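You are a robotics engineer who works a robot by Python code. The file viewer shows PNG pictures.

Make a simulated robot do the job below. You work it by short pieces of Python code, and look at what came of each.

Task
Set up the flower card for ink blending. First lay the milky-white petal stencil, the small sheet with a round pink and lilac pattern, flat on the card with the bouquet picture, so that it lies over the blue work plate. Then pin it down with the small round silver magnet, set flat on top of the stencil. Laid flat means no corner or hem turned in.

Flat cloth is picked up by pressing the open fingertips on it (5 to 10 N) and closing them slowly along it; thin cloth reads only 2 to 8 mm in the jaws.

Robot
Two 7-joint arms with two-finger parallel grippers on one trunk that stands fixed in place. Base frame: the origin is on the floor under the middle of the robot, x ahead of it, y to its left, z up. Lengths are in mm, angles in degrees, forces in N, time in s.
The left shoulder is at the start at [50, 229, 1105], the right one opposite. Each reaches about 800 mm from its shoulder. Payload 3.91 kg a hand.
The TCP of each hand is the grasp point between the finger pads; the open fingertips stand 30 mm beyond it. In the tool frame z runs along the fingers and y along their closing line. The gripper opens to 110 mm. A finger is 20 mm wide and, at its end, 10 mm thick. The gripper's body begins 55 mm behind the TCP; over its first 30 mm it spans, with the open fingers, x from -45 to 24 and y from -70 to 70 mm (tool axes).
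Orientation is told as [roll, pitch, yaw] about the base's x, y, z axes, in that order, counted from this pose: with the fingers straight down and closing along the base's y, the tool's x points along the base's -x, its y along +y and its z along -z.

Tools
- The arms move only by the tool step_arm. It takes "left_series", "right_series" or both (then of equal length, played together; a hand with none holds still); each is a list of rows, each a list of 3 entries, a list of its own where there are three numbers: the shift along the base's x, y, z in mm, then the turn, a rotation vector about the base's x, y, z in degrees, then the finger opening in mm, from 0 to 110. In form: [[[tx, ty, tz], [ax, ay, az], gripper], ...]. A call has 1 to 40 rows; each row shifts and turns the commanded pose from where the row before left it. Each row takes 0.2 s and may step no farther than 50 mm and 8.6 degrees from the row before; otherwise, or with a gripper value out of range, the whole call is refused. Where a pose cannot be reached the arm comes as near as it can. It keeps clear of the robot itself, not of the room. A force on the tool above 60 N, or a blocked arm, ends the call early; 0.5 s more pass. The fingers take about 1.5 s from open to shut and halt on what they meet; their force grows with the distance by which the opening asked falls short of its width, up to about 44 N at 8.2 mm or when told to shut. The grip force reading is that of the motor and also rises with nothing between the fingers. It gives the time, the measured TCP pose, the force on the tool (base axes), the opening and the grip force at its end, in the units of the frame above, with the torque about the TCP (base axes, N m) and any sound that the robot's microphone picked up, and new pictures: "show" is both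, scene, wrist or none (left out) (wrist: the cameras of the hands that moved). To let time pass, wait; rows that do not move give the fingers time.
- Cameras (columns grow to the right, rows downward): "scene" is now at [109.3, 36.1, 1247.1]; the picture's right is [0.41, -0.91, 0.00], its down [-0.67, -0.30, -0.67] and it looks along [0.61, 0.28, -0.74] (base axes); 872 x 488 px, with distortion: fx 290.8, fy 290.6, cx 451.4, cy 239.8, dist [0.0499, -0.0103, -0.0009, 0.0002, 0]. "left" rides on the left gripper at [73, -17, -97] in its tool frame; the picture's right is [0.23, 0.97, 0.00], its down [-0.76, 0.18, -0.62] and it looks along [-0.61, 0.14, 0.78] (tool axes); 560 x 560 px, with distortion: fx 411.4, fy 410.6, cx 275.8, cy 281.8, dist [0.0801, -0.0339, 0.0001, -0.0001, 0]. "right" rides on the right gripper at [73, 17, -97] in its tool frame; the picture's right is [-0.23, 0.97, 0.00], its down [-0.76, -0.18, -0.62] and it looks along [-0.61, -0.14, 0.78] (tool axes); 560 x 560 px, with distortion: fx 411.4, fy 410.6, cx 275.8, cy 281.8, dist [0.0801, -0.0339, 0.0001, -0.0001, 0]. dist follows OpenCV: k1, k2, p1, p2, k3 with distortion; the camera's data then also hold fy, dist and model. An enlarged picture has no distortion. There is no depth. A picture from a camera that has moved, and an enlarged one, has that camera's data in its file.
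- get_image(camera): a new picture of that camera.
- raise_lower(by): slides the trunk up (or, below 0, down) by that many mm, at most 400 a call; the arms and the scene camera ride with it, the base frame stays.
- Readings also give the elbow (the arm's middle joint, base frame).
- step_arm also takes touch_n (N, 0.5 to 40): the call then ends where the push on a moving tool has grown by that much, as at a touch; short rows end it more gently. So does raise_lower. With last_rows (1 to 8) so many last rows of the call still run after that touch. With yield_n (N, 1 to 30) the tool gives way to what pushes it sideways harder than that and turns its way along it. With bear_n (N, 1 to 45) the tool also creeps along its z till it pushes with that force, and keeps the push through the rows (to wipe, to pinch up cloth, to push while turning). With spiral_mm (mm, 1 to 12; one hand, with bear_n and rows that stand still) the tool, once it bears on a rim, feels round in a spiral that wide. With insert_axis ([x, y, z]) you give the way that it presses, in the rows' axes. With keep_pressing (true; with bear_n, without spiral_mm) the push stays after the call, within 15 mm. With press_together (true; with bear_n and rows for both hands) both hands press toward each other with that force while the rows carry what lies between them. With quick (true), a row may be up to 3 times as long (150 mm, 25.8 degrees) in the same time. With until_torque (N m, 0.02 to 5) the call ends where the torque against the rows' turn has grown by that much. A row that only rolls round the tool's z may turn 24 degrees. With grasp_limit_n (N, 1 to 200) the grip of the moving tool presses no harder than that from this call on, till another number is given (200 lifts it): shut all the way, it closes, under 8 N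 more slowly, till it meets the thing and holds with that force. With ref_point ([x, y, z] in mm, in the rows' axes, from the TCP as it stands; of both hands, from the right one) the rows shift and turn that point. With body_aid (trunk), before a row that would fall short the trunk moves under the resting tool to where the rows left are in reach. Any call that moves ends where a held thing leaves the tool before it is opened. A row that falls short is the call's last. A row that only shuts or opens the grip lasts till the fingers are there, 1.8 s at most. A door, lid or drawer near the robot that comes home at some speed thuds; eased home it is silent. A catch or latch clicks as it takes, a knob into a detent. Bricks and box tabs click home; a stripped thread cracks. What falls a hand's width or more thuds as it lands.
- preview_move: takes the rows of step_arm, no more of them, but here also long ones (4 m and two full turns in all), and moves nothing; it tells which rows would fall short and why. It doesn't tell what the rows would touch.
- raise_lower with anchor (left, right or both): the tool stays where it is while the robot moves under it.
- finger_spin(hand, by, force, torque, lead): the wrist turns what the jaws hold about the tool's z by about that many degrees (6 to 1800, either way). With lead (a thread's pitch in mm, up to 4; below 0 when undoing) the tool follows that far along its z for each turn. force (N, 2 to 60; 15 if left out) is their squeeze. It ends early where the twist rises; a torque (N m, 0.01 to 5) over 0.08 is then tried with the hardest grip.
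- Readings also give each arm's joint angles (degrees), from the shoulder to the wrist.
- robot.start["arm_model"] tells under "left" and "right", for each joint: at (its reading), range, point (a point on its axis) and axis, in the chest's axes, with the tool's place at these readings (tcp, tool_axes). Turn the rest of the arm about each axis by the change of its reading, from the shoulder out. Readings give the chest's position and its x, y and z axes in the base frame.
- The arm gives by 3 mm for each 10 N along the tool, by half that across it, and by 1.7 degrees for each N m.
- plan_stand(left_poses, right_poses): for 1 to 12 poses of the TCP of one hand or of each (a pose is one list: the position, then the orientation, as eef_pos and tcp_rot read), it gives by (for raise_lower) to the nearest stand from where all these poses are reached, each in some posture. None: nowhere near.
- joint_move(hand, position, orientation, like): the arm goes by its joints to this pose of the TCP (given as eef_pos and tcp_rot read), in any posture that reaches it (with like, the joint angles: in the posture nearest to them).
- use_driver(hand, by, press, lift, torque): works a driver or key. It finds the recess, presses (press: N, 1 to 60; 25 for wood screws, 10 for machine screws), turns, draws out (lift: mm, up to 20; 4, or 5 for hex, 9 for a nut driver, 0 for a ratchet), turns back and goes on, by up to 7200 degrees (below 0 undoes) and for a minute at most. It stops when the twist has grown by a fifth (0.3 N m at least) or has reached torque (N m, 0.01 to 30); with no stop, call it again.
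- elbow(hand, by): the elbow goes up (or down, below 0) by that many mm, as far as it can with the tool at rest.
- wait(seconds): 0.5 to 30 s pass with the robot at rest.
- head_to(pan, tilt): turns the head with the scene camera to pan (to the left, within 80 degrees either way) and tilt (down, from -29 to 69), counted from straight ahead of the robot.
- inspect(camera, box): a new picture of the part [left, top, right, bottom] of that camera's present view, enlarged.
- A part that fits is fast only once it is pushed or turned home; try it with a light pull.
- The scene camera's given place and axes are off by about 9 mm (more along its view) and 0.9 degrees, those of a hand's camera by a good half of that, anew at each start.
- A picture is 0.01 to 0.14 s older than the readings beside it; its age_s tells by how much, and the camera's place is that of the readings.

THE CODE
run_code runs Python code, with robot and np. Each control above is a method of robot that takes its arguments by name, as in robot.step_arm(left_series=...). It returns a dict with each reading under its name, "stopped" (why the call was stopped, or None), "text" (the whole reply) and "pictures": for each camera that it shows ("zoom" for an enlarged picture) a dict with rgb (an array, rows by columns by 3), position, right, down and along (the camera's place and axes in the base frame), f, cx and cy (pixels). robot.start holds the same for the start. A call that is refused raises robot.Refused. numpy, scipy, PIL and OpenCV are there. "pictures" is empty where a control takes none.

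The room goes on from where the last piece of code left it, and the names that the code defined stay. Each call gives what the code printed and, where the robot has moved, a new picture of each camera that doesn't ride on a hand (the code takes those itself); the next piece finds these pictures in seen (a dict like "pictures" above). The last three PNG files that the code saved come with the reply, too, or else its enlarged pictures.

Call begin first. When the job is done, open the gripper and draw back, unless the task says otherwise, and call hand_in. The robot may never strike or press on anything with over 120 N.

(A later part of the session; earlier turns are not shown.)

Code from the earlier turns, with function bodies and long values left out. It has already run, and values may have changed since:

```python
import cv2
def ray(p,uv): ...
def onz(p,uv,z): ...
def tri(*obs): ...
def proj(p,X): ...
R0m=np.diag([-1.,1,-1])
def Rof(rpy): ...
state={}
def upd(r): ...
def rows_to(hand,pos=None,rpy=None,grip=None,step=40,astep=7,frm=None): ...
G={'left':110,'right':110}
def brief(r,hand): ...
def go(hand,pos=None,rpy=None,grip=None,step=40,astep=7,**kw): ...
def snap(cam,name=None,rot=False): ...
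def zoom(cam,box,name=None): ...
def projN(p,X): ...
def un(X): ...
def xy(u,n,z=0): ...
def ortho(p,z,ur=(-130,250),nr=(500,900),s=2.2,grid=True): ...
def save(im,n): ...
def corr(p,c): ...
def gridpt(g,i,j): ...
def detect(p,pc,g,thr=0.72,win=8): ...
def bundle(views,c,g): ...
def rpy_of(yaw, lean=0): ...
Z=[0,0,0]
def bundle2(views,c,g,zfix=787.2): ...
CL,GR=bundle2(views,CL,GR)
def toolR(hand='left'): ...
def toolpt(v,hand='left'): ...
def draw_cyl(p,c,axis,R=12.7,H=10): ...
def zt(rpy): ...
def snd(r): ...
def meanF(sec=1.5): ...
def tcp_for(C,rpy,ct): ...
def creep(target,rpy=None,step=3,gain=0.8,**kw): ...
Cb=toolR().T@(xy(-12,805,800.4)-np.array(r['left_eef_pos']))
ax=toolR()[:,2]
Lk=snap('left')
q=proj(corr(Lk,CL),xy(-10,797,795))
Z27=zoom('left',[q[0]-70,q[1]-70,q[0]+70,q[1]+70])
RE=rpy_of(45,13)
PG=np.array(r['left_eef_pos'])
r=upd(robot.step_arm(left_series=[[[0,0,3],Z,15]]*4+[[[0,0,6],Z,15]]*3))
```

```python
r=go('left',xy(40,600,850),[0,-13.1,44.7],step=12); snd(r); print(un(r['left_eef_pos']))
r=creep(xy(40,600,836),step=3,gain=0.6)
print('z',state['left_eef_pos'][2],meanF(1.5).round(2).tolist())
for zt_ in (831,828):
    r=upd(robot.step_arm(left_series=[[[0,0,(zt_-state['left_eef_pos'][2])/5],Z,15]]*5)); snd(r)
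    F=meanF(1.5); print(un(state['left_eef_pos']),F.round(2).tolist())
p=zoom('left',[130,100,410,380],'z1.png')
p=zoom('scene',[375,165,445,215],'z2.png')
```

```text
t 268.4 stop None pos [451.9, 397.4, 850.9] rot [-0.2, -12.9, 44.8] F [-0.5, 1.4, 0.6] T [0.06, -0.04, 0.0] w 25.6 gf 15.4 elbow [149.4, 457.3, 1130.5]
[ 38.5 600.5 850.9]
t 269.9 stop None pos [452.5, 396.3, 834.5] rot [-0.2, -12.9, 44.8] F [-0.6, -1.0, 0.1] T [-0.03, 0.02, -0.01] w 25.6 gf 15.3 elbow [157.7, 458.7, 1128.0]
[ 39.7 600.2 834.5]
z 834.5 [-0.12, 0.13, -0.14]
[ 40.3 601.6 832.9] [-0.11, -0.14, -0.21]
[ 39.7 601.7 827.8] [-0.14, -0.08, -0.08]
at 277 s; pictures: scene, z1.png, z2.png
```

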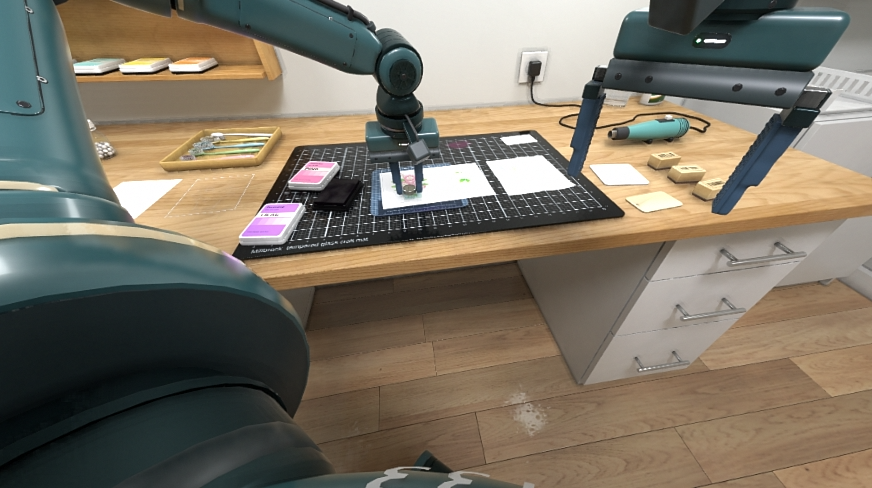

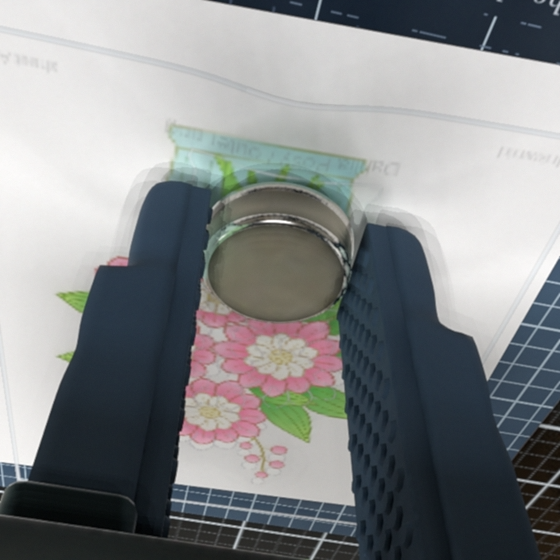

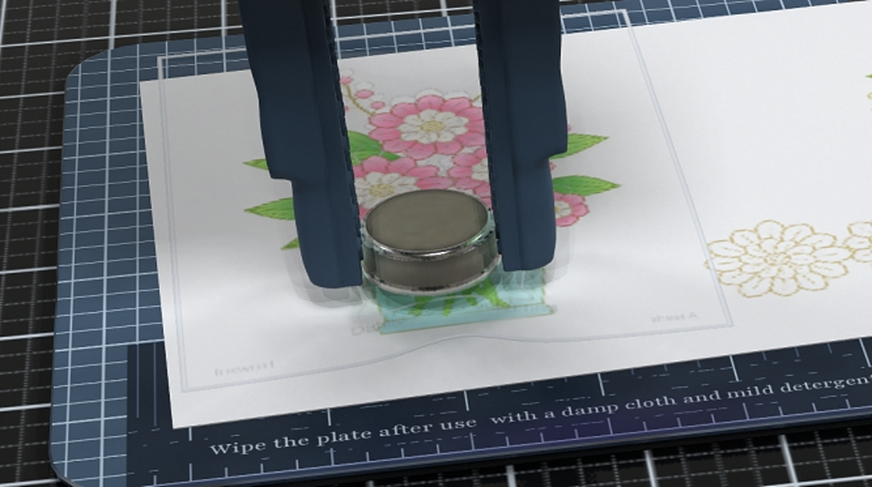

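```python
for k in range(10):
    r=upd(robot.step_arm(left_series=[[[0,0,-0.35],Z,15]]*2)); snd(r)
    F=meanF(1.0); print(un(state['left_eef_pos']),state['left_tcp_rot'],F.round(2).tolist())
    if abs(F[2]+0.13)>0.55: break
p=zoom('left',[130,100,410,380],'z1.png')
p=zoom('scene',[375,165,445,215],'z2.png')
```

```text
[ 40.5 601.1 826.9] [-0.2, -12.8, 44.8] [0.12, -0.19, 0.0]
[ 41.4 601.5 827.2] [-0.2, -12.8, 44.8] [0.2, 0.04, -0.15]
[ 40.9 601.3 825.9] [-0.2, -12.8, 44.8] [0.34, -0.14, -0.21]
[ 40.9 601.3 824.1] [-0.2, -12.8, 44.8] [-0.16, 0.08, -0.13]
[ 40.6 601.7 825.2] [-0.2, -12.8, 44.8] [-0.08, 0.14, -0.01]
[ 40.6 601.7 825.2] [-0.2, -12.8, 44.8] [-0.01, -0.19, -0.1]
[ 39.4 601.  824.4] [-0.2, -12.8, 44.8] [-0.02, 0.14, -0.07]
[ 40.1 601.1 823.8] [-0.2, -12.9, 44.8] [-0.01, -0.22, 0.47]
at 290 s; pictures: scene, z1.png, z2.png
```

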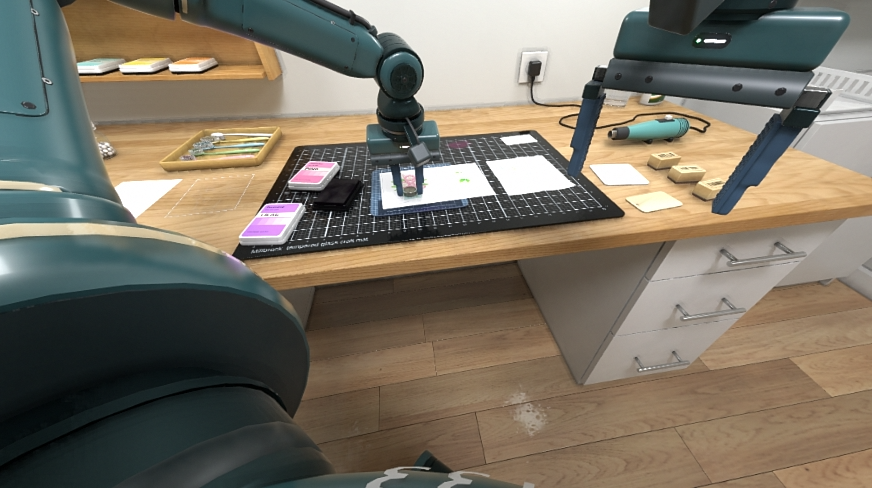

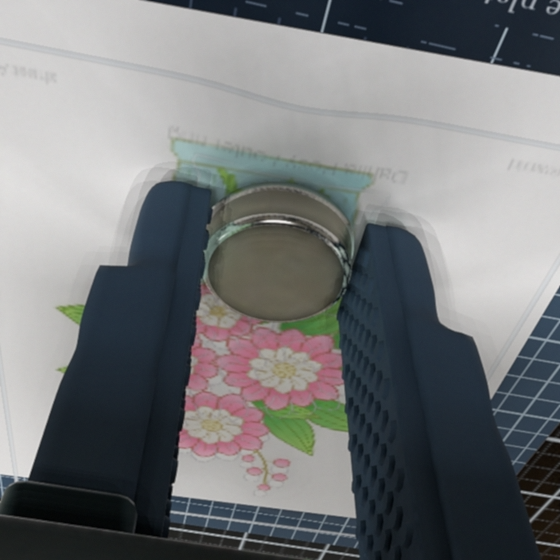

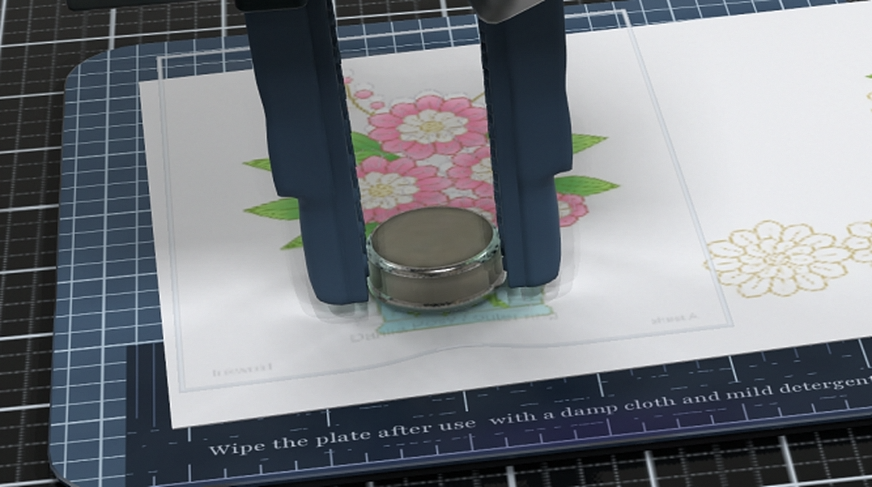

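```python
r=upd(robot.step_arm(left_series=[[Z,Z,w] for w in (20,24,30)])); brief(r,'left'); snd(r); G['left']=30
ims=[]
for k in range(6):
    p=zoom('scene',[388,172,432,205]); ims.append(cv2.resize(p['rgb'],(320,240)))
    r=upd(robot.wait(seconds=0.5)); snd(r); print(r['t'],r['left_width'],r['left_mean force'])
save(np.vstack([np.hstack(ims[:3]),np.hstack(ims[3:])]),'z1.png')
p=zoom('left',[130,100,410,380],'z2.png')
```

```text
t 291.5 stop None pos [453.4, 396.7, 823.8] rot [-0.2, -12.9, 44.8] F [0.1, -0.5, -0.3] T [-0.01, -0.01, -0.02] w 29.8 gf 0.0 elbow [158.1, 456.4, 1120.7]
292.3 29.8 [0.05, -0.07, -0.23]
292.8 29.8 [0.29, 0.29, -0.04]
293.3 29.8 [-0.3, 0.36, 0.2]
293.8 29.8 [-0.04, 0.09, 0.45]
294.3 29.8 [0.19, 0.01, -0.1]
294.8 29.8 [-0.26, -0.01, -0.17]
at 295 s; pictures: scene, z1.png, z2.png
```

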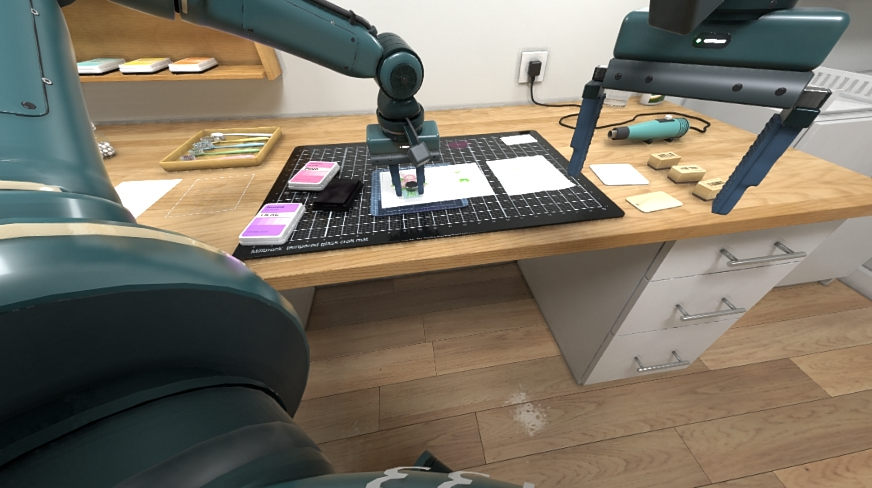

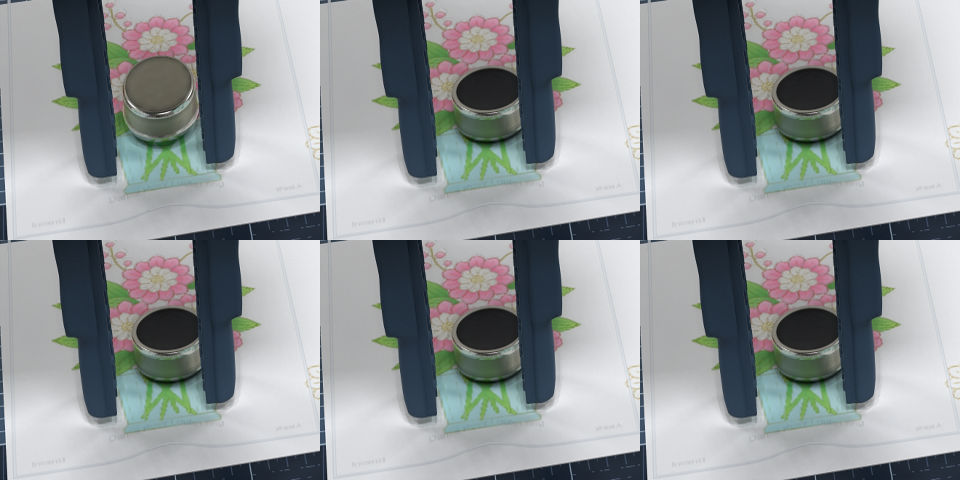

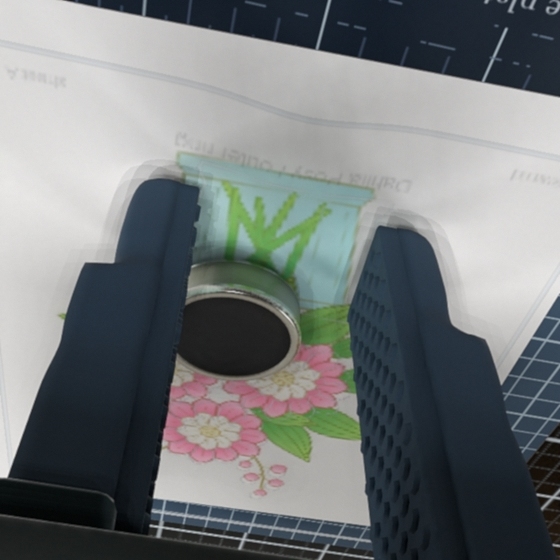

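```python
ax=toolR()[:,2]
r=upd(robot.step_arm(left_series=[[(xy(0,-1.5,1.5)).tolist(),Z,30]]*3+[[(xy(0,-1,4)).tolist(),Z,30]]*5)); brief(r,'left'); snd(r)
r=go('left',xy(42,605,875),rpy_of(45,0),grip=60,step=8,astep=3)
ims=[]
for k in range(6):
    p=zoom('scene',[388,172,432,205]); ims.append(cv2.resize(p['rgb'],(320,240)))
    r=upd(robot.wait(seconds=1.5)); snd(r)
save(np.vstack([np.hstack(ims[:3]),np.hstack(ims[3:])]),'z1.png')
Z28=zoom('left',[100,20,440,360],'z2.png')
save(ortho(corr(Z28,CL),791,(-50,130),(540,735),4.5),'o1.png')
```

```text
t 296.9 stop None pos [445.7, 390.2, 846.6] rot [-0.2, -12.9, 44.8] F [-0.3, -0.8, 0.7] T [-0.01, -0.01, 0.0] w 29.8 gf 0.0 elbow [144.6, 453.8, 1130.8]
t 298.3 stop None pos [458.2, 398.3, 875.5] rot [0.0, 0.0, 45.0] F [0.8, 0.0, -0.4] T [-0.03, 0.02, 0.01] w 59.6 gf 0.0 elbow [167.3, 456.1, 1120.8]
at 307 s; pictures: scene, z1.png, z2.png, o1.png
```

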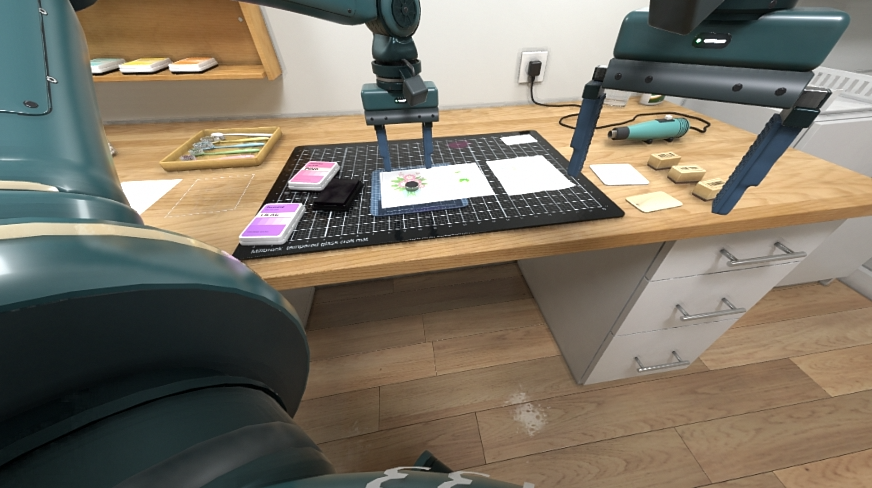

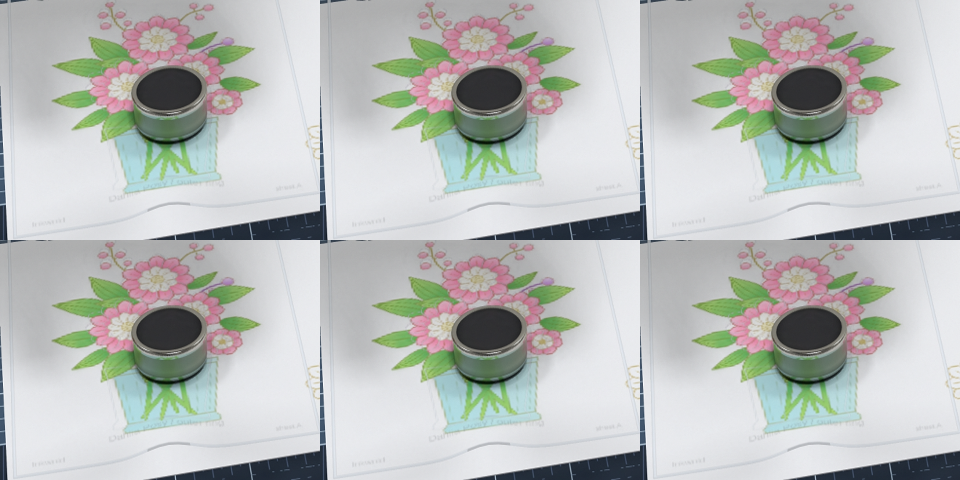

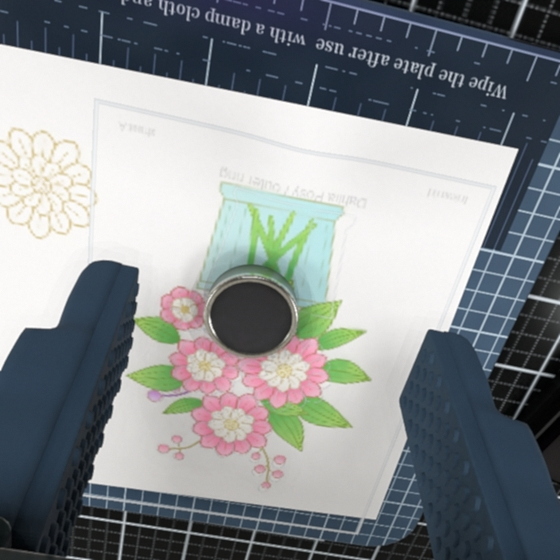

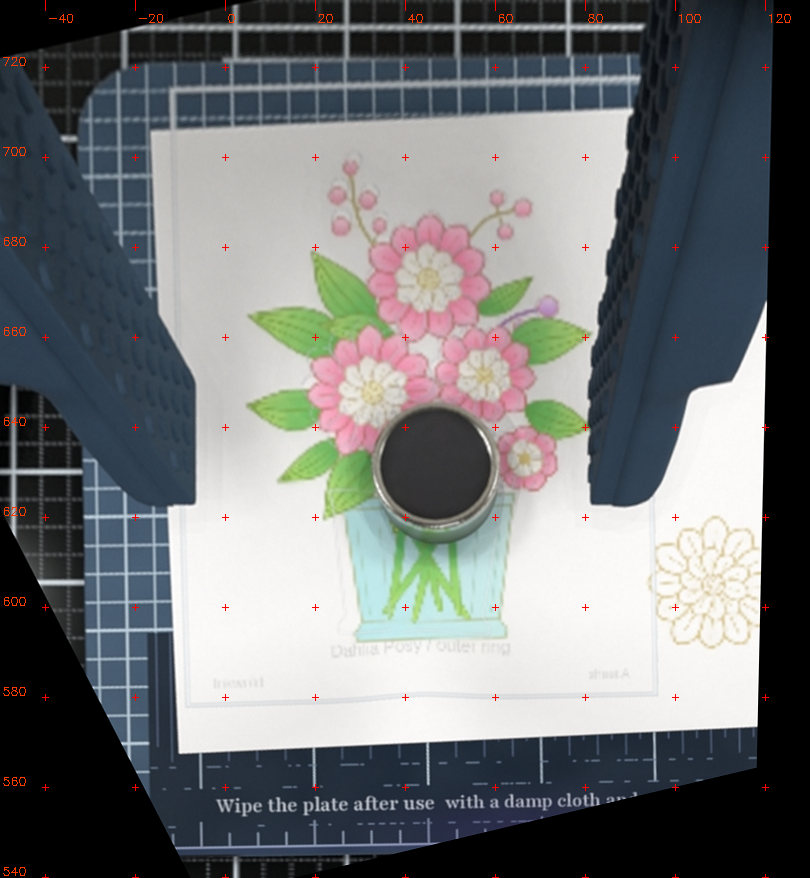

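```python
M=un(onz(corr(Z28,CL),(252,316),801.3)); print(M); Mspot=M.copy()
L1=33; RA=rpy_of(45,L1)
s,c=np.sin(np.radians(L1)),np.cos(np.radians(L1))
nT=M[1]-(30*s-9*c)-1.5; zT=791.5+30*c+9*s; print(nT,zT)
r=go('left',xy(M[0]-1,nT,852),RA,grip=50,step=8,astep=3); print(un(r['left_eef_pos']),r['left_joint angles'])
r=creep(xy(M[0]-1,nT,831),step=3,gain=0.7)
r=creep(xy(M[0]-1,nT,zT+1.2),step=0.8,gain=0.5,touch_n=2.0)
p=zoom('left',[150,120,390,360],'z2.png')
print(proj(corr(p,CL),xy(M[0],M[1],801.3)))
```

```text
[ 47.3 625.1 801.3]
614.8322190719448 821.561868353498
t 309.9 stop None pos [466.6, 400.0, 854.1] rot [-0.1, -32.7, 45.4] F [0.1, 0.4, -0.5] T [-0.02, 0.01, -0.01] w 50.0 gf 0.0 elbow [151.6, 453.6, 1136.7]
[ 47.1 612.8 854.1] [-22.5, 133.2, 14.4, 114.2, 86.3, -60.4, 93.8]
t 311.9 stop None pos [467.1, 402.1, 829.6] rot [-0.1, -32.7, 45.4] F [-0.8, 1.2, 0.0] T [0.01, -0.03, 0.01] w 50.0 gf 0.2 elbow [159.1, 453.2, 1131.7]
[ 46.  614.6 829.6]
t 314.3 stop None pos [468.1, 402.1, 822.6] rot [-0.2, -32.8, 45.6] F [0.1, -0.9, 0.0] T [0.04, -0.01, 0.02] w 50.0 gf 0.1 elbow [164.4, 452.5, 1127.3]
[ 46.7 615.3 822.6]
[280.9 256.5]
at 314 s; pictures: scene, z2.png
```

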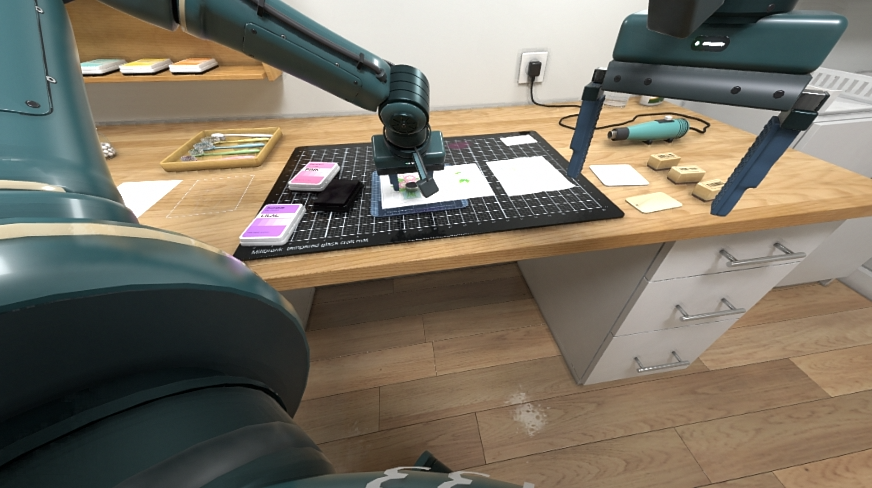

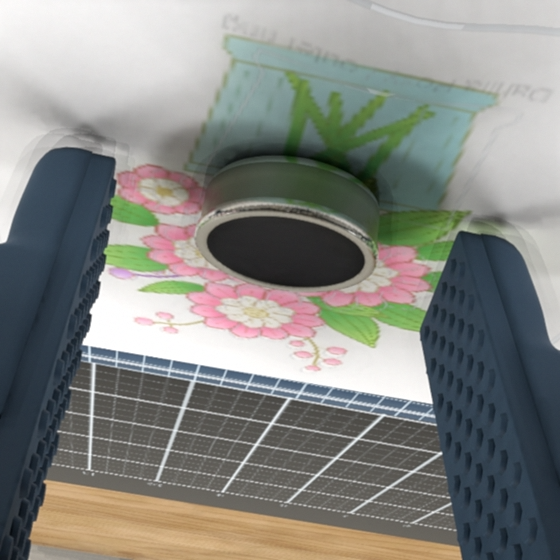

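```python
r=upd(robot.step_arm(left_series=[[Z,Z,w] for w in (45,40,35,31,28,25,21,15,15)],grasp_limit_n=20)); brief(r,'left'); snd(r); G['left']=15
Ct=toolR().T@(xy(M[0],M[1],796.3)-np.array(r['left_eef_pos'])); Ct[1]=0; print(Ct)
mt=toolR().T@np.array([0,0,1.])
p=zoom('left',[170,140,370,340],'z1.png')
r=upd(robot.step_arm(left_series=[[[0,0,2.5],Z,15]]*6)); brief(r,'left'); snd(r)
r=upd(robot.wait(seconds=1)); brief(r,'left')
p=zoom('left',[170,140,370,340],'z2.png')
p=zoom('scene',[365,160,465,220],'z3.png')
```

```text
t 316.9 stop None pos [468.1, 402.1, 822.6] rot [-0.2, -32.8, 45.6] F [0.7, -0.4, -0.2] T [0.01, 0.02, 0.02] w 25.6 gf 16.5 elbow [164.4, 452.5, 1127.3]
[ 6.   0.  27.4]
t 318.4 stop None pos [468.3, 401.7, 836.7] rot [-0.3, -32.7, 45.6] F [-0.2, 1.1, -0.2] T [0.0, 0.0, 0.0] w 25.6 gf 16.7 elbow [156.0, 455.7, 1131.2]
t 319.4 stop None pos [468.5, 401.8, 836.5] rot [-0.2, -32.7, 45.6] F [-0.5, -0.2, -0.6] T [0.0, 0.0, 0.01] w 25.6 gf 16.2 elbow [156.0, 455.7, 1131.2]
at 319 s; pictures: scene, z1.png, z2.png, z3.png
```

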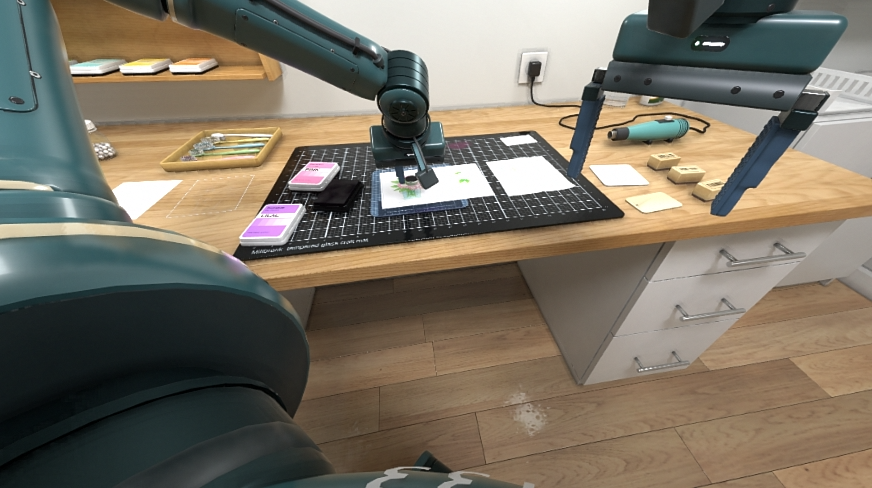

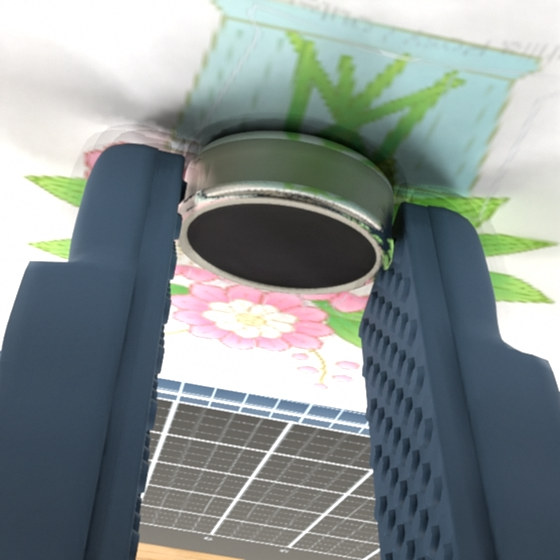

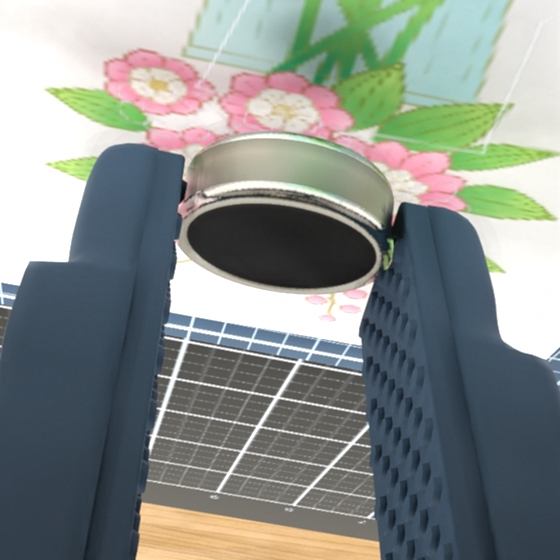

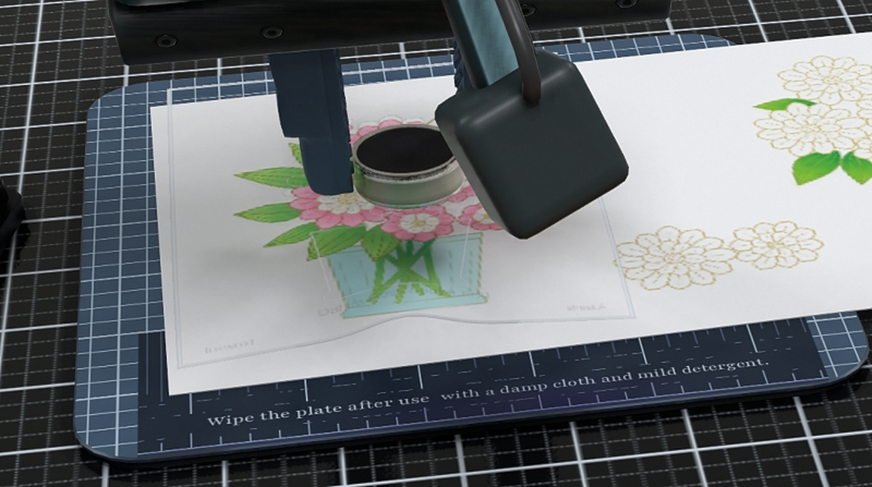

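```python
Ct=np.array([6.1,0,26.0])
r=go('left',xy(-10,780,846),rpy_of(45,25),step=10,astep=3); snd(r); print(r['left_joint angles'])
ax=toolR()[:,2]
r=upd(robot.step_arm(left_series=[[Z,(ax*180/24).tolist(),15]]*24)); brief(r,'left'); snd(r); print(r['left_joint angles'])
assert r['left_width']>24 and not r['stopped']
RB=[0,55.5,-135]
r=go('left',tcp_for(xy(-10,803,822),RB,Ct),RB,step=6,astep=2.5); snd(r)
assert r['left_width']>24 and not r['stopped']
print(Rof(r['left_tcp_rot']).as_matrix()@R0m@mt)
p=zoom('left',[170,140,370,340],'z1.png')
r=upd(robot.step_arm(left_series=[[[0,0,-2.5],Z,15]]*5+[[Z,Z,15]],touch_n=3)); brief(r,'left')
r=upd(robot.step_arm(left_series=[[[0,0,-0.7],Z,15]]*20,touch_n=2.5)); brief(r,'left'); snd(r)
print(un(toolpt([-9,0,30])),un(toolpt(Ct)))
if r['stopped'] and un(toolpt(Ct))[2]<804:
    r=upd(robot.step_arm(left_series=[[Z,Z,w] for w in (24,28,31,34,37,40,44,48,48)])); brief(r,'left'); snd(r); G['left']=48
    r=upd(robot.wait(seconds=1))
p=zoom('left',[150,120,390,360],'z2.png')
```

```text
t 323.4 stop None pos [544.9, 559.9, 846.5] rot [0.2, -25.1, 44.8] F [0.0, 0.5, -0.5] T [0.02, 0.0, 0.0] w 25.6 gf 16.2 elbow [194.3, 468.8, 1075.3]
[-42.2, 127.2, 22.3, 70.5, 105.4, -59.3, 49.3]
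t 328.6 stop None pos [543.4, 559.1, 846.5] rot [-0.5, 25.0, -135.3] F [-0.4, 0.1, 0.2] T [0.02, -0.01, 0.0] w 25.6 gf 16.8 elbow [191.8, 481.5, 1056.6]
[-46.0, 123.2, 32.1, 70.6, 97.9, -64.2, -129.3]
t 331.6 stop None pos [543.1, 557.0, 833.7] rot [0.2, 55.4, -135.1] F [-0.3, 0.3, -1.1] T [-0.04, 0.03, -0.05] w 25.6 gf 16.5 elbow [157.5, 501.8, 1044.3]
[-0.7 -0.7  0. ]
t 333.1 stop None pos [543.2, 558.0, 819.1] rot [0.2, 55.4, -135.1] F [1.0, -0.4, 0.2] T [0.0, 0.01, -0.01] w 25.6 gf 16.7 elbow [159.2, 501.8, 1041.8]
t 336.6 stop stopped in row 15 (left hand): the force on the tool changed by as much as was asked; the commanded pose now lies on the row's line, as far along as the tool got pos [544.6, 556.7, 812.8] rot [0.1, 55.5, -135.1] F [-0.1, -0.3, 0.0] T [0.03, -0.01, -0.02] w 25.5 gf 16.3 elbow [161.7, 502.5, 1041.2]
[ -8.5 798.4 788.4] [ -8.5 803.6 803.1]
t 338.9 stop None pos [544.1, 557.2, 812.7] rot [0.1, 55.5, -135.1] F [-0.3, -0.6, -0.3] T [-0.01, -0.03, 0.02] w 48.1 gf 0.0 elbow [160.4, 503.0, 1039.2]
at 340 s; pictures: scene, z1.png, z2.png
```

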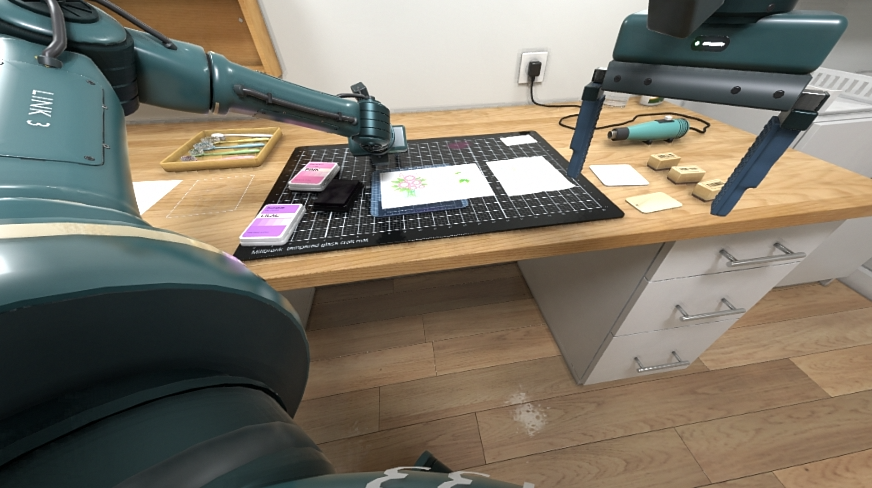

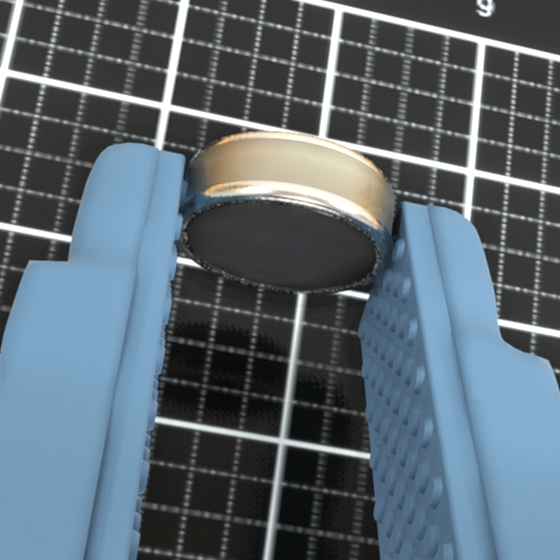

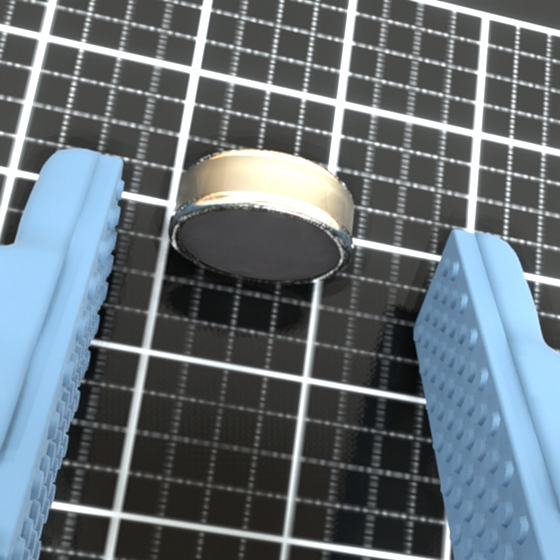

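```python
r=upd(robot.step_arm(left_series=[[[0,0,4],Z,48]]*7)); brief(r,'left')
RC=[0,16,-135]; Cb=np.array([0,0,22.])
r=go('left',tcp_for(xy(-11,805,800.4+28),RC,Cb),RC,step=6,astep=3)
r=creep(xy(-11,798.5,830),step=4)
r=creep(xy(-11,798.5,820.8),step=1,gain=0.7,touch_n=2.5)
p=zoom('left',[150,120,390,360],'z1.png')
assert not r['stopped']
r=upd(robot.step_arm(left_series=[[Z,Z,w] for w in (44,40,35,31,28,25,21,15,15)],grasp_limit_n=22)); brief(r,'left'); snd(r); G['left']=15
Cb=toolR().T@(xy(-12,804.5,800.4)-np.array(r['left_eef_pos'])); Cb[1]=0; print(Cb)
r=upd(robot.step_arm(left_series=[[[0,0,3],Z,15]]*5)); brief(r,'left'); snd(r)
assert r['left_width']>24
RD=[0,57,-135]
r=go('left',tcp_for(xy(-12,803,816),RD,Cb),RD,step=6,astep=3); snd(r)
p=zoom('left',[170,140,370,340],'z2.png')
assert r['left_width']>24
r=upd(robot.step_arm(left_series=[[[0,0,-2.5],Z,15]]*4+[[Z,Z,15]],touch_n=3)); brief(r,'left')
r=upd(robot.step_arm(left_series=[[[0,0,-0.7],Z,15]]*18,touch_n=2.5)); brief(r,'left'); snd(r)
print(un(toolpt([-9,0,30])),un(toolpt(Cb)))
if r['stopped'] and un(toolpt(Cb))[2]<803:
    r=upd(robot.step_arm(left_series=[[Z,Z,w] for w in (24,28,31,34,37,40,44,48,48)])); brief(r,'left'); snd(r); G['left']=48
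    r=upd(robot.wait(seconds=1))
p=zoom('left',[150,140,390,380],'z3.png')
```

```text
t 341.7 stop None pos [542.5, 558.8, 839.8] rot [0.0, 55.4, -135.1] F [-0.1, 0.1, -0.4] T [0.02, 0.0, -0.02] w 48.1 gf 0.0 elbow [152.8, 504.5, 1045.0]
t 344.9 stop None pos [558.5, 572.3, 851.0] rot [0.1, 16.1, -134.9] F [-0.1, 0.5, -0.1] T [0.0, -0.05, 0.03] w 48.1 gf 0.0 elbow [227.7, 456.3, 1044.8]
t 346.5 stop None pos [555.6, 570.9, 828.3] rot [0.1, 16.2, -134.9] F [-0.3, -0.8, 0.8] T [0.01, -0.03, 0.0] w 48.1 gf 0.0 elbow [230.6, 464.3, 1042.8]
[-10.8 796.6 828.3]
t 348.7 stop None pos [556.2, 573.6, 822.0] rot [0.1, 16.2, -134.9] F [0.4, 0.9, 0.2] T [-0.02, 0.03, -0.01] w 48.1 gf 0.1 elbow [228.5, 465.4, 1036.1]
[-12.3 798.9 822. ]
t 351.3 stop None pos [556.2, 573.6, 822.1] rot [0.1, 16.2, -134.9] F [-0.3, 0.8, -0.4] T [0.03, 0.03, -0.01] w 25.8 gf 19.4 elbow [228.5, 465.4, 1036.1]
[-0.7  0.  22.4]
t 352.7 stop None pos [557.7, 572.1, 836.9] rot [0.1, 16.2, -134.9] F [0.9, 0.3, -0.5] T [-0.02, -0.02, 0.03] w 25.8 gf 19.1 elbow [229.8, 462.1, 1043.5]
t 356.0 stop None pos [548.3, 562.9, 827.9] rot [-0.2, 57.1, -135.2] F [0.0, -0.1, -1.0] T [0.02, 0.04, -0.01] w 25.8 gf 19.2 elbow [161.0, 495.6, 1053.3]
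t 357.3 stop None pos [544.6, 563.3, 818.5] rot [-0.2, 57.1, -135.2] F [0.1, -0.3, 0.0] T [-0.01, 0.0, 0.02] w 25.8 gf 19.5 elbow [165.5, 494.9, 1052.6]
t 360.2 stop stopped in row 12 (left hand): the force on the tool changed by as much as was asked; the commanded pose now lies on the row's line, as far along as the tool got pos [546.3, 564.4, 811.6] rot [-0.3, 57.1, -135.2] F [-0.9, 0.6, 0.7] T [0.0, -0.04, 0.04] w 25.8 gf 19.9 elbow [166.7, 498.8, 1047.7]
[-12.9 805.7 787.7] [-12.9 803.8 798.9]
t 362.4 stop None pos [546.3, 564.4, 811.6] rot [-0.3, 57.1, -135.2] F [-0.4, 0.3, -0.7] T [-0.01, 0.01, -0.02] w 47.8 gf 0.0 elbow [166.7, 498.8, 1047.7]
at 363 s; pictures: scene, z1.png, z2.png, z3.png
```

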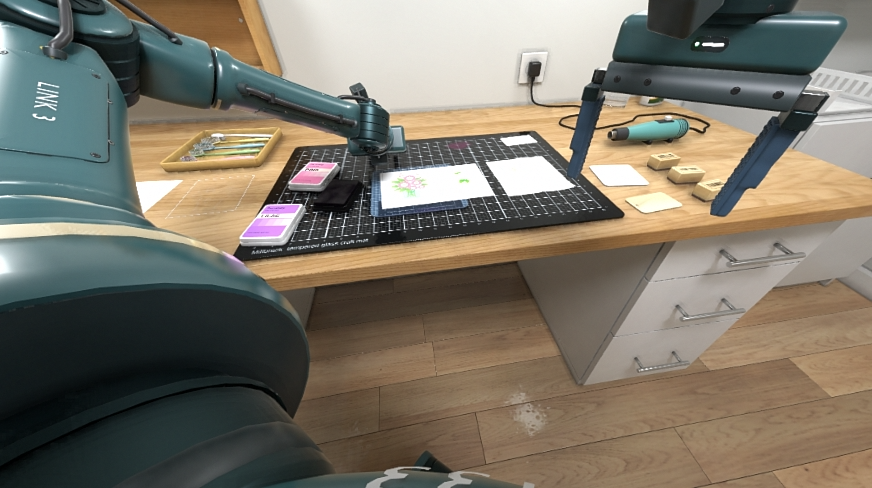

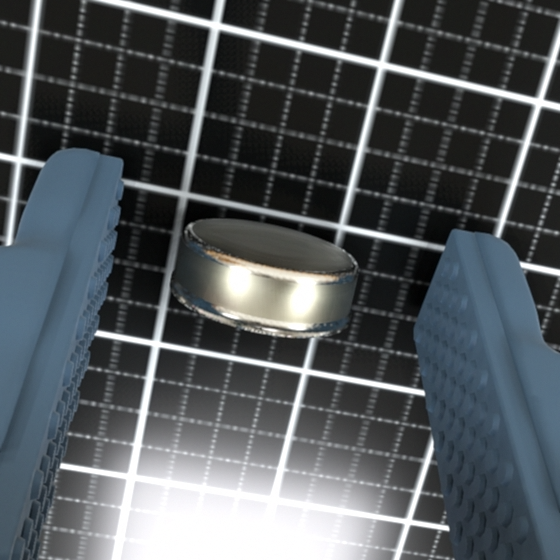

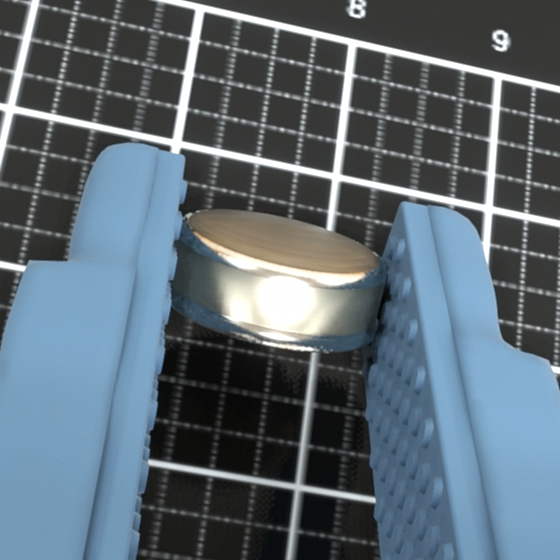

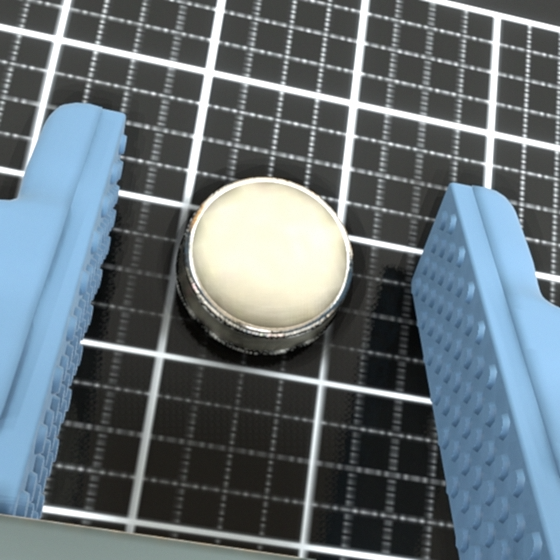

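```python
r=upd(robot.step_arm(left_series=[[[0,0,4],Z,48]]*3+[[[0,0,10],Z,48]]*3)); brief(r,'left')
r=go('left',xy(-10,775,870),[0,20,-135],step=8,astep=5)
ax=toolR()[:,2]
r=upd(robot.step_arm(left_series=[[Z,(-ax*180/14).tolist(),48]]*14)); brief(r,'left')
RE=rpy_of(45,13)
r=go('left',xy(-12,793,848),RE,step=6,astep=4); print(un(r['left_eef_pos']),r['left_joint angles'])
Lk=snap('left'); q=proj(corr(Lk,CL),xy(-11,799,795)); print(q)
Z29=zoom('left',[q[0]-70,q[1]-70,q[0]+70,q[1]+70])
save(ortho(corr(Z29,CL),797,(-40,20),(770,830),10),'o1.png')
```

```text
t 365.1 stop None pos [545.3, 563.3, 854.3] rot [-0.3, 57.0, -135.3] F [0.7, 0.1, 0.6] T [0.04, 0.0, 0.02] w 47.8 gf 0.1 elbow [157.3, 497.1, 1062.8]
t 367.1 stop None pos [541.1, 556.6, 870.2] rot [-0.2, 19.7, -135.3] F [0.1, 0.0, -0.5] T [0.02, -0.01, -0.01] w 47.8 gf 0.2 elbow [200.0, 470.2, 1071.5]
t 370.5 stop None pos [541.6, 557.5, 870.5] rot [0.0, -19.6, 45.4] F [0.7, 0.3, 0.3] T [0.0, 0.02, 0.01] w 47.8 gf 0.0 elbow [210.1, 443.7, 1100.4]
t 372.0 stop None pos [551.2, 567.8, 848.3] rot [0.1, -13.1, 44.4] F [-0.4, 0.0, 0.5] T [0.03, -0.02, 0.01] w 47.8 gf 0.1 elbow [239.3, 439.9, 1069.4]
[-11.7 791.3 848.3] [-51.5, 135.8, 18.7, 49.6, 131.1, -68.7, 29.9]
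[273.9 186.7]
at 372 s; pictures: scene, o1.png
```

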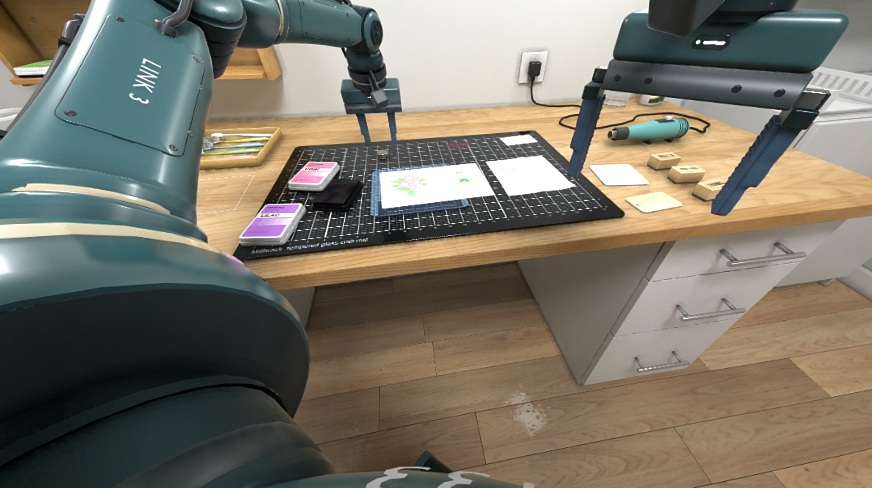

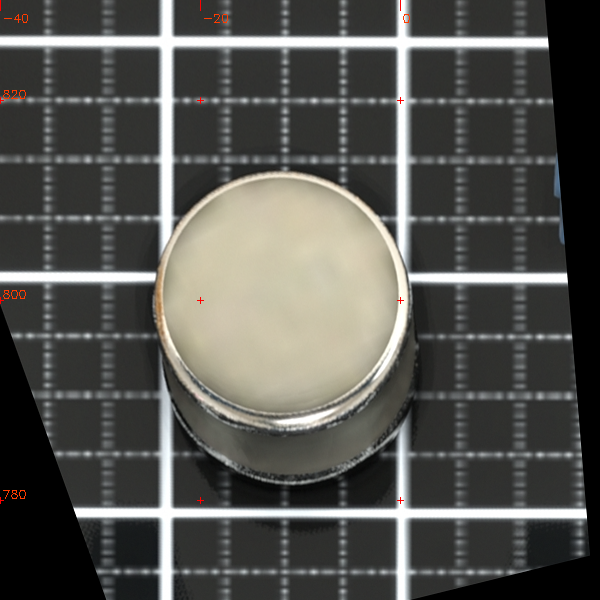

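```python
r=go('left',xy(-12.8,796,838),RE,step=4,astep=2)
r=creep(xy(-12.8,796,827),step=3,gain=0.6)
r=creep(xy(-12.8,796,820.5),step=1,gain=0.6,touch_n=2.5)
r=upd(robot.step_arm(left_series=[[Z,Z,w] for w in (44,40,35,31,28,25,21,15,15)],grasp_limit_n=18)); brief(r,'left'); snd(r); G['left']=15
PG=np.array(r['left_eef_pos']); RGp=list(r['left_tcp_rot']); print(un(PG),RGp)
r=upd(robot.step_arm(left_series=[[[0,0,3],Z,15]]*4+[[[0,0,6],Z,15]]*3)); brief(r,'left'); snd(r)
p=zoom('left',[170,140,370,340],'z1.png')
assert r['left_width']>24
off=np.array([1.0,800-un(PG)[1]]); tu,tn=48-off[0],627-off[1]
r=go('left',xy(tu,tn,848),RGp,step=12); snd(r); print(un(r['left_eef_pos']))
r=creep(xy(tu,tn,836),step=3,gain=0.6)
r=creep(xy(tu,tn,PG[2]+4.3+5),step=1.5,gain=0.6)
print(meanF(1.5).round(2).tolist())
p=zoom('left',[130,100,410,380],'z2.png')
p=zoom('scene',[375,160,445,210],'z3.png')
```

```text
t 373.0 stop None pos [554.4, 570.8, 837.0] rot [0.0, -13.2, 44.9] F [0.7, -0.1, -0.2] T [0.0, 0.0, 0.01] w 47.8 gf 0.0 elbow [242.7, 439.7, 1064.7]
t 374.2 stop None pos [554.7, 571.5, 827.4] rot [0.0, -13.1, 44.9] F [-0.3, 0.2, 0.0] T [-0.02, -0.02, 0.0] w 47.8 gf 0.1 elbow [246.1, 441.0, 1058.5]
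[-11.9 796.3 827.4]
t 376.2 stop None pos [555.0, 572.2, 820.9] rot [0.0, -13.2, 44.9] F [0.7, -0.5, -0.3] T [-0.01, -0.01, -0.03] w 47.8 gf 0.2 elbow [243.8, 442.3, 1059.3]
[-12.2 797.1 820.9]
t 378.6 stop None pos [555.0, 572.0, 820.9] rot [0.1, -12.8, 45.3] F [0.3, -0.9, 0.2] T [0.02, 0.04, 0.04] w 25.7 gf 15.7 elbow [248.4, 441.8, 1052.6]
[-12.  796.9 820.9] [0.1, -12.8, 45.3]
t 380.5 stop None pos [553.4, 572.3, 851.2] rot [0.1, -12.8, 45.3] F [-1.0, -1.7, 1.0] T [-0.01, 0.03, 0.02] w 25.7 gf 15.7 elbow [246.2, 437.4, 1066.7]
t 384.0 stop None pos [475.3, 407.1, 848.0] rot [-0.4, -12.6, 45.3] F [-0.2, 1.1, 0.2] T [0.01, -0.02, -0.03] w 25.7 gf 16.0 elbow [168.1, 450.1, 1132.3]
[ 48.2 624.  848. ]
t 385.5 stop None pos [474.4, 406.9, 835.2] rot [-0.3, -12.6, 45.4] F [0.0, 0.2, -0.4] T [0.01, -0.01, -0.03] w 25.7 gf 15.6 elbow [174.4, 450.6, 1124.9]
[ 47.7 623.2 835.2]
t 386.8 stop None pos [475.3, 407.3, 829.9] rot [-0.3, -12.7, 45.3] F [-0.4, 1.1, -0.1] T [-0.05, 0.01, 0.0] w 25.7 gf 16.0 elbow [174.7, 449.7, 1122.3]
[ 48.1 624.1 829.9]
[-0.48, 0.03, -0.18]
at 388 s; pictures: scene, z1.png, z2.png, z3.png
```

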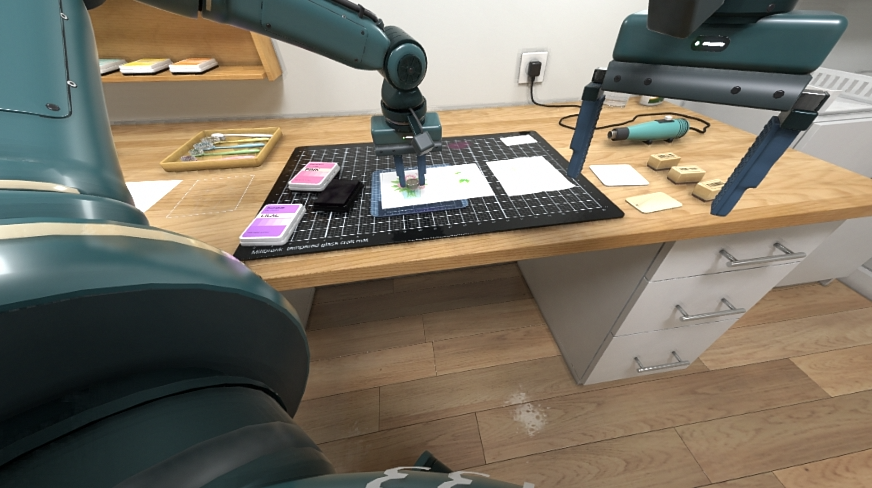

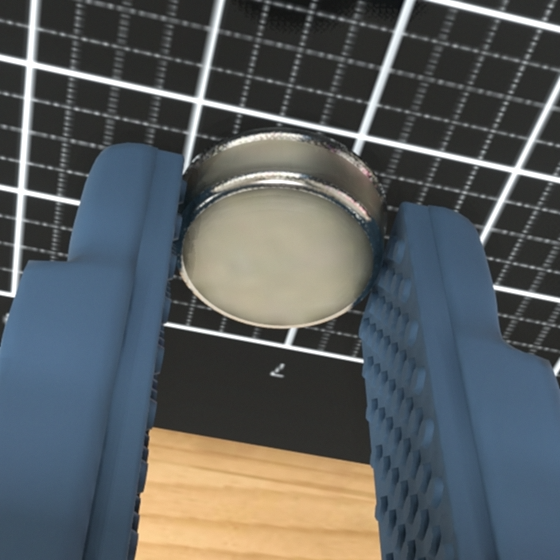

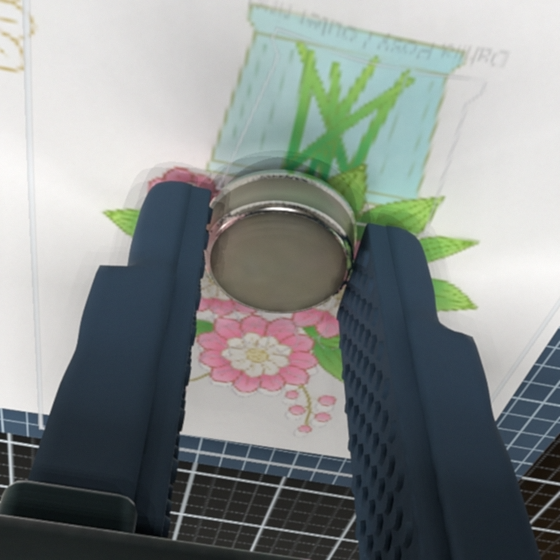

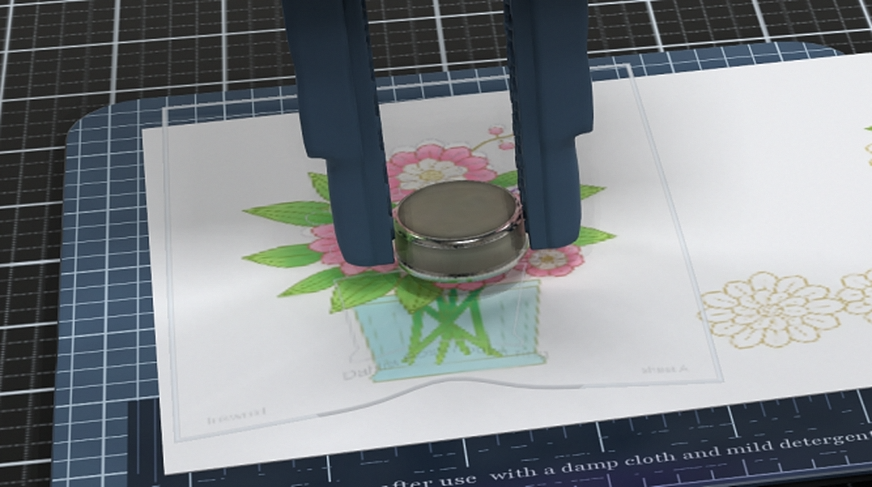

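```python
r=upd(robot.step_arm(left_series=[[[0,0,-0.5],Z,15]]*5)); snd(r)
for k in range(10):
    r=upd(robot.step_arm(left_series=[[[0,0,-0.35],Z,15]]*2)); snd(r)
    F=meanF(1.0); print(un(state['left_eef_pos']),F.round(2).tolist())
    if abs(F[2]+0.13)>0.6: break
p=zoom('scene',[375,160,445,210],'z2.png')
assert F[2]>0.4
r=upd(robot.step_arm(left_series=[[Z,Z,w] for w in (20,24,30)])); brief(r,'left'); snd(r); G['left']=30
ims=[]
for k in range(9):
    p=zoom('scene',[390,168,434,201]); ims.append(cv2.resize(p['rgb'],(320,240)))
    if k>=3: r=upd(robot.wait(seconds=0.7)); snd(r)
save(np.vstack([np.hstack(ims[:3]),np.hstack(ims[3:6]),np.hstack(ims[6:])]),'z1.png')
p=zoom('left',[130,100,410,380],'z3.png')
```

```text
[ 45.7 624.7 829. ] [-0.1, 0.18, -0.18]
[ 46.2 625.4 826.6] [0.27, 0.38, -0.16]
[ 46.4 626.2 824.5] [0.13, 0.17, -0.22]
[ 46.4 626.2 824.4] [0.06, -0.01, -0.24]
[ 46.7 625.5 824.9] [0.16, -0.01, 0.24]
[ 48.4 625.1 823.9] [0.06, -0.3, 1.88]
t 400.9 stop None pos [475.3, 411.0, 824.9] rot [-0.2, -12.6, 45.3] F [-1.0, 0.0, -0.5] T [0.0, 0.02, 0.02] w 30.1 gf 0.0 elbow [174.3, 450.8, 1121.1]
at 405 s; pictures: scene, z2.png, z1.png, z3.png
```

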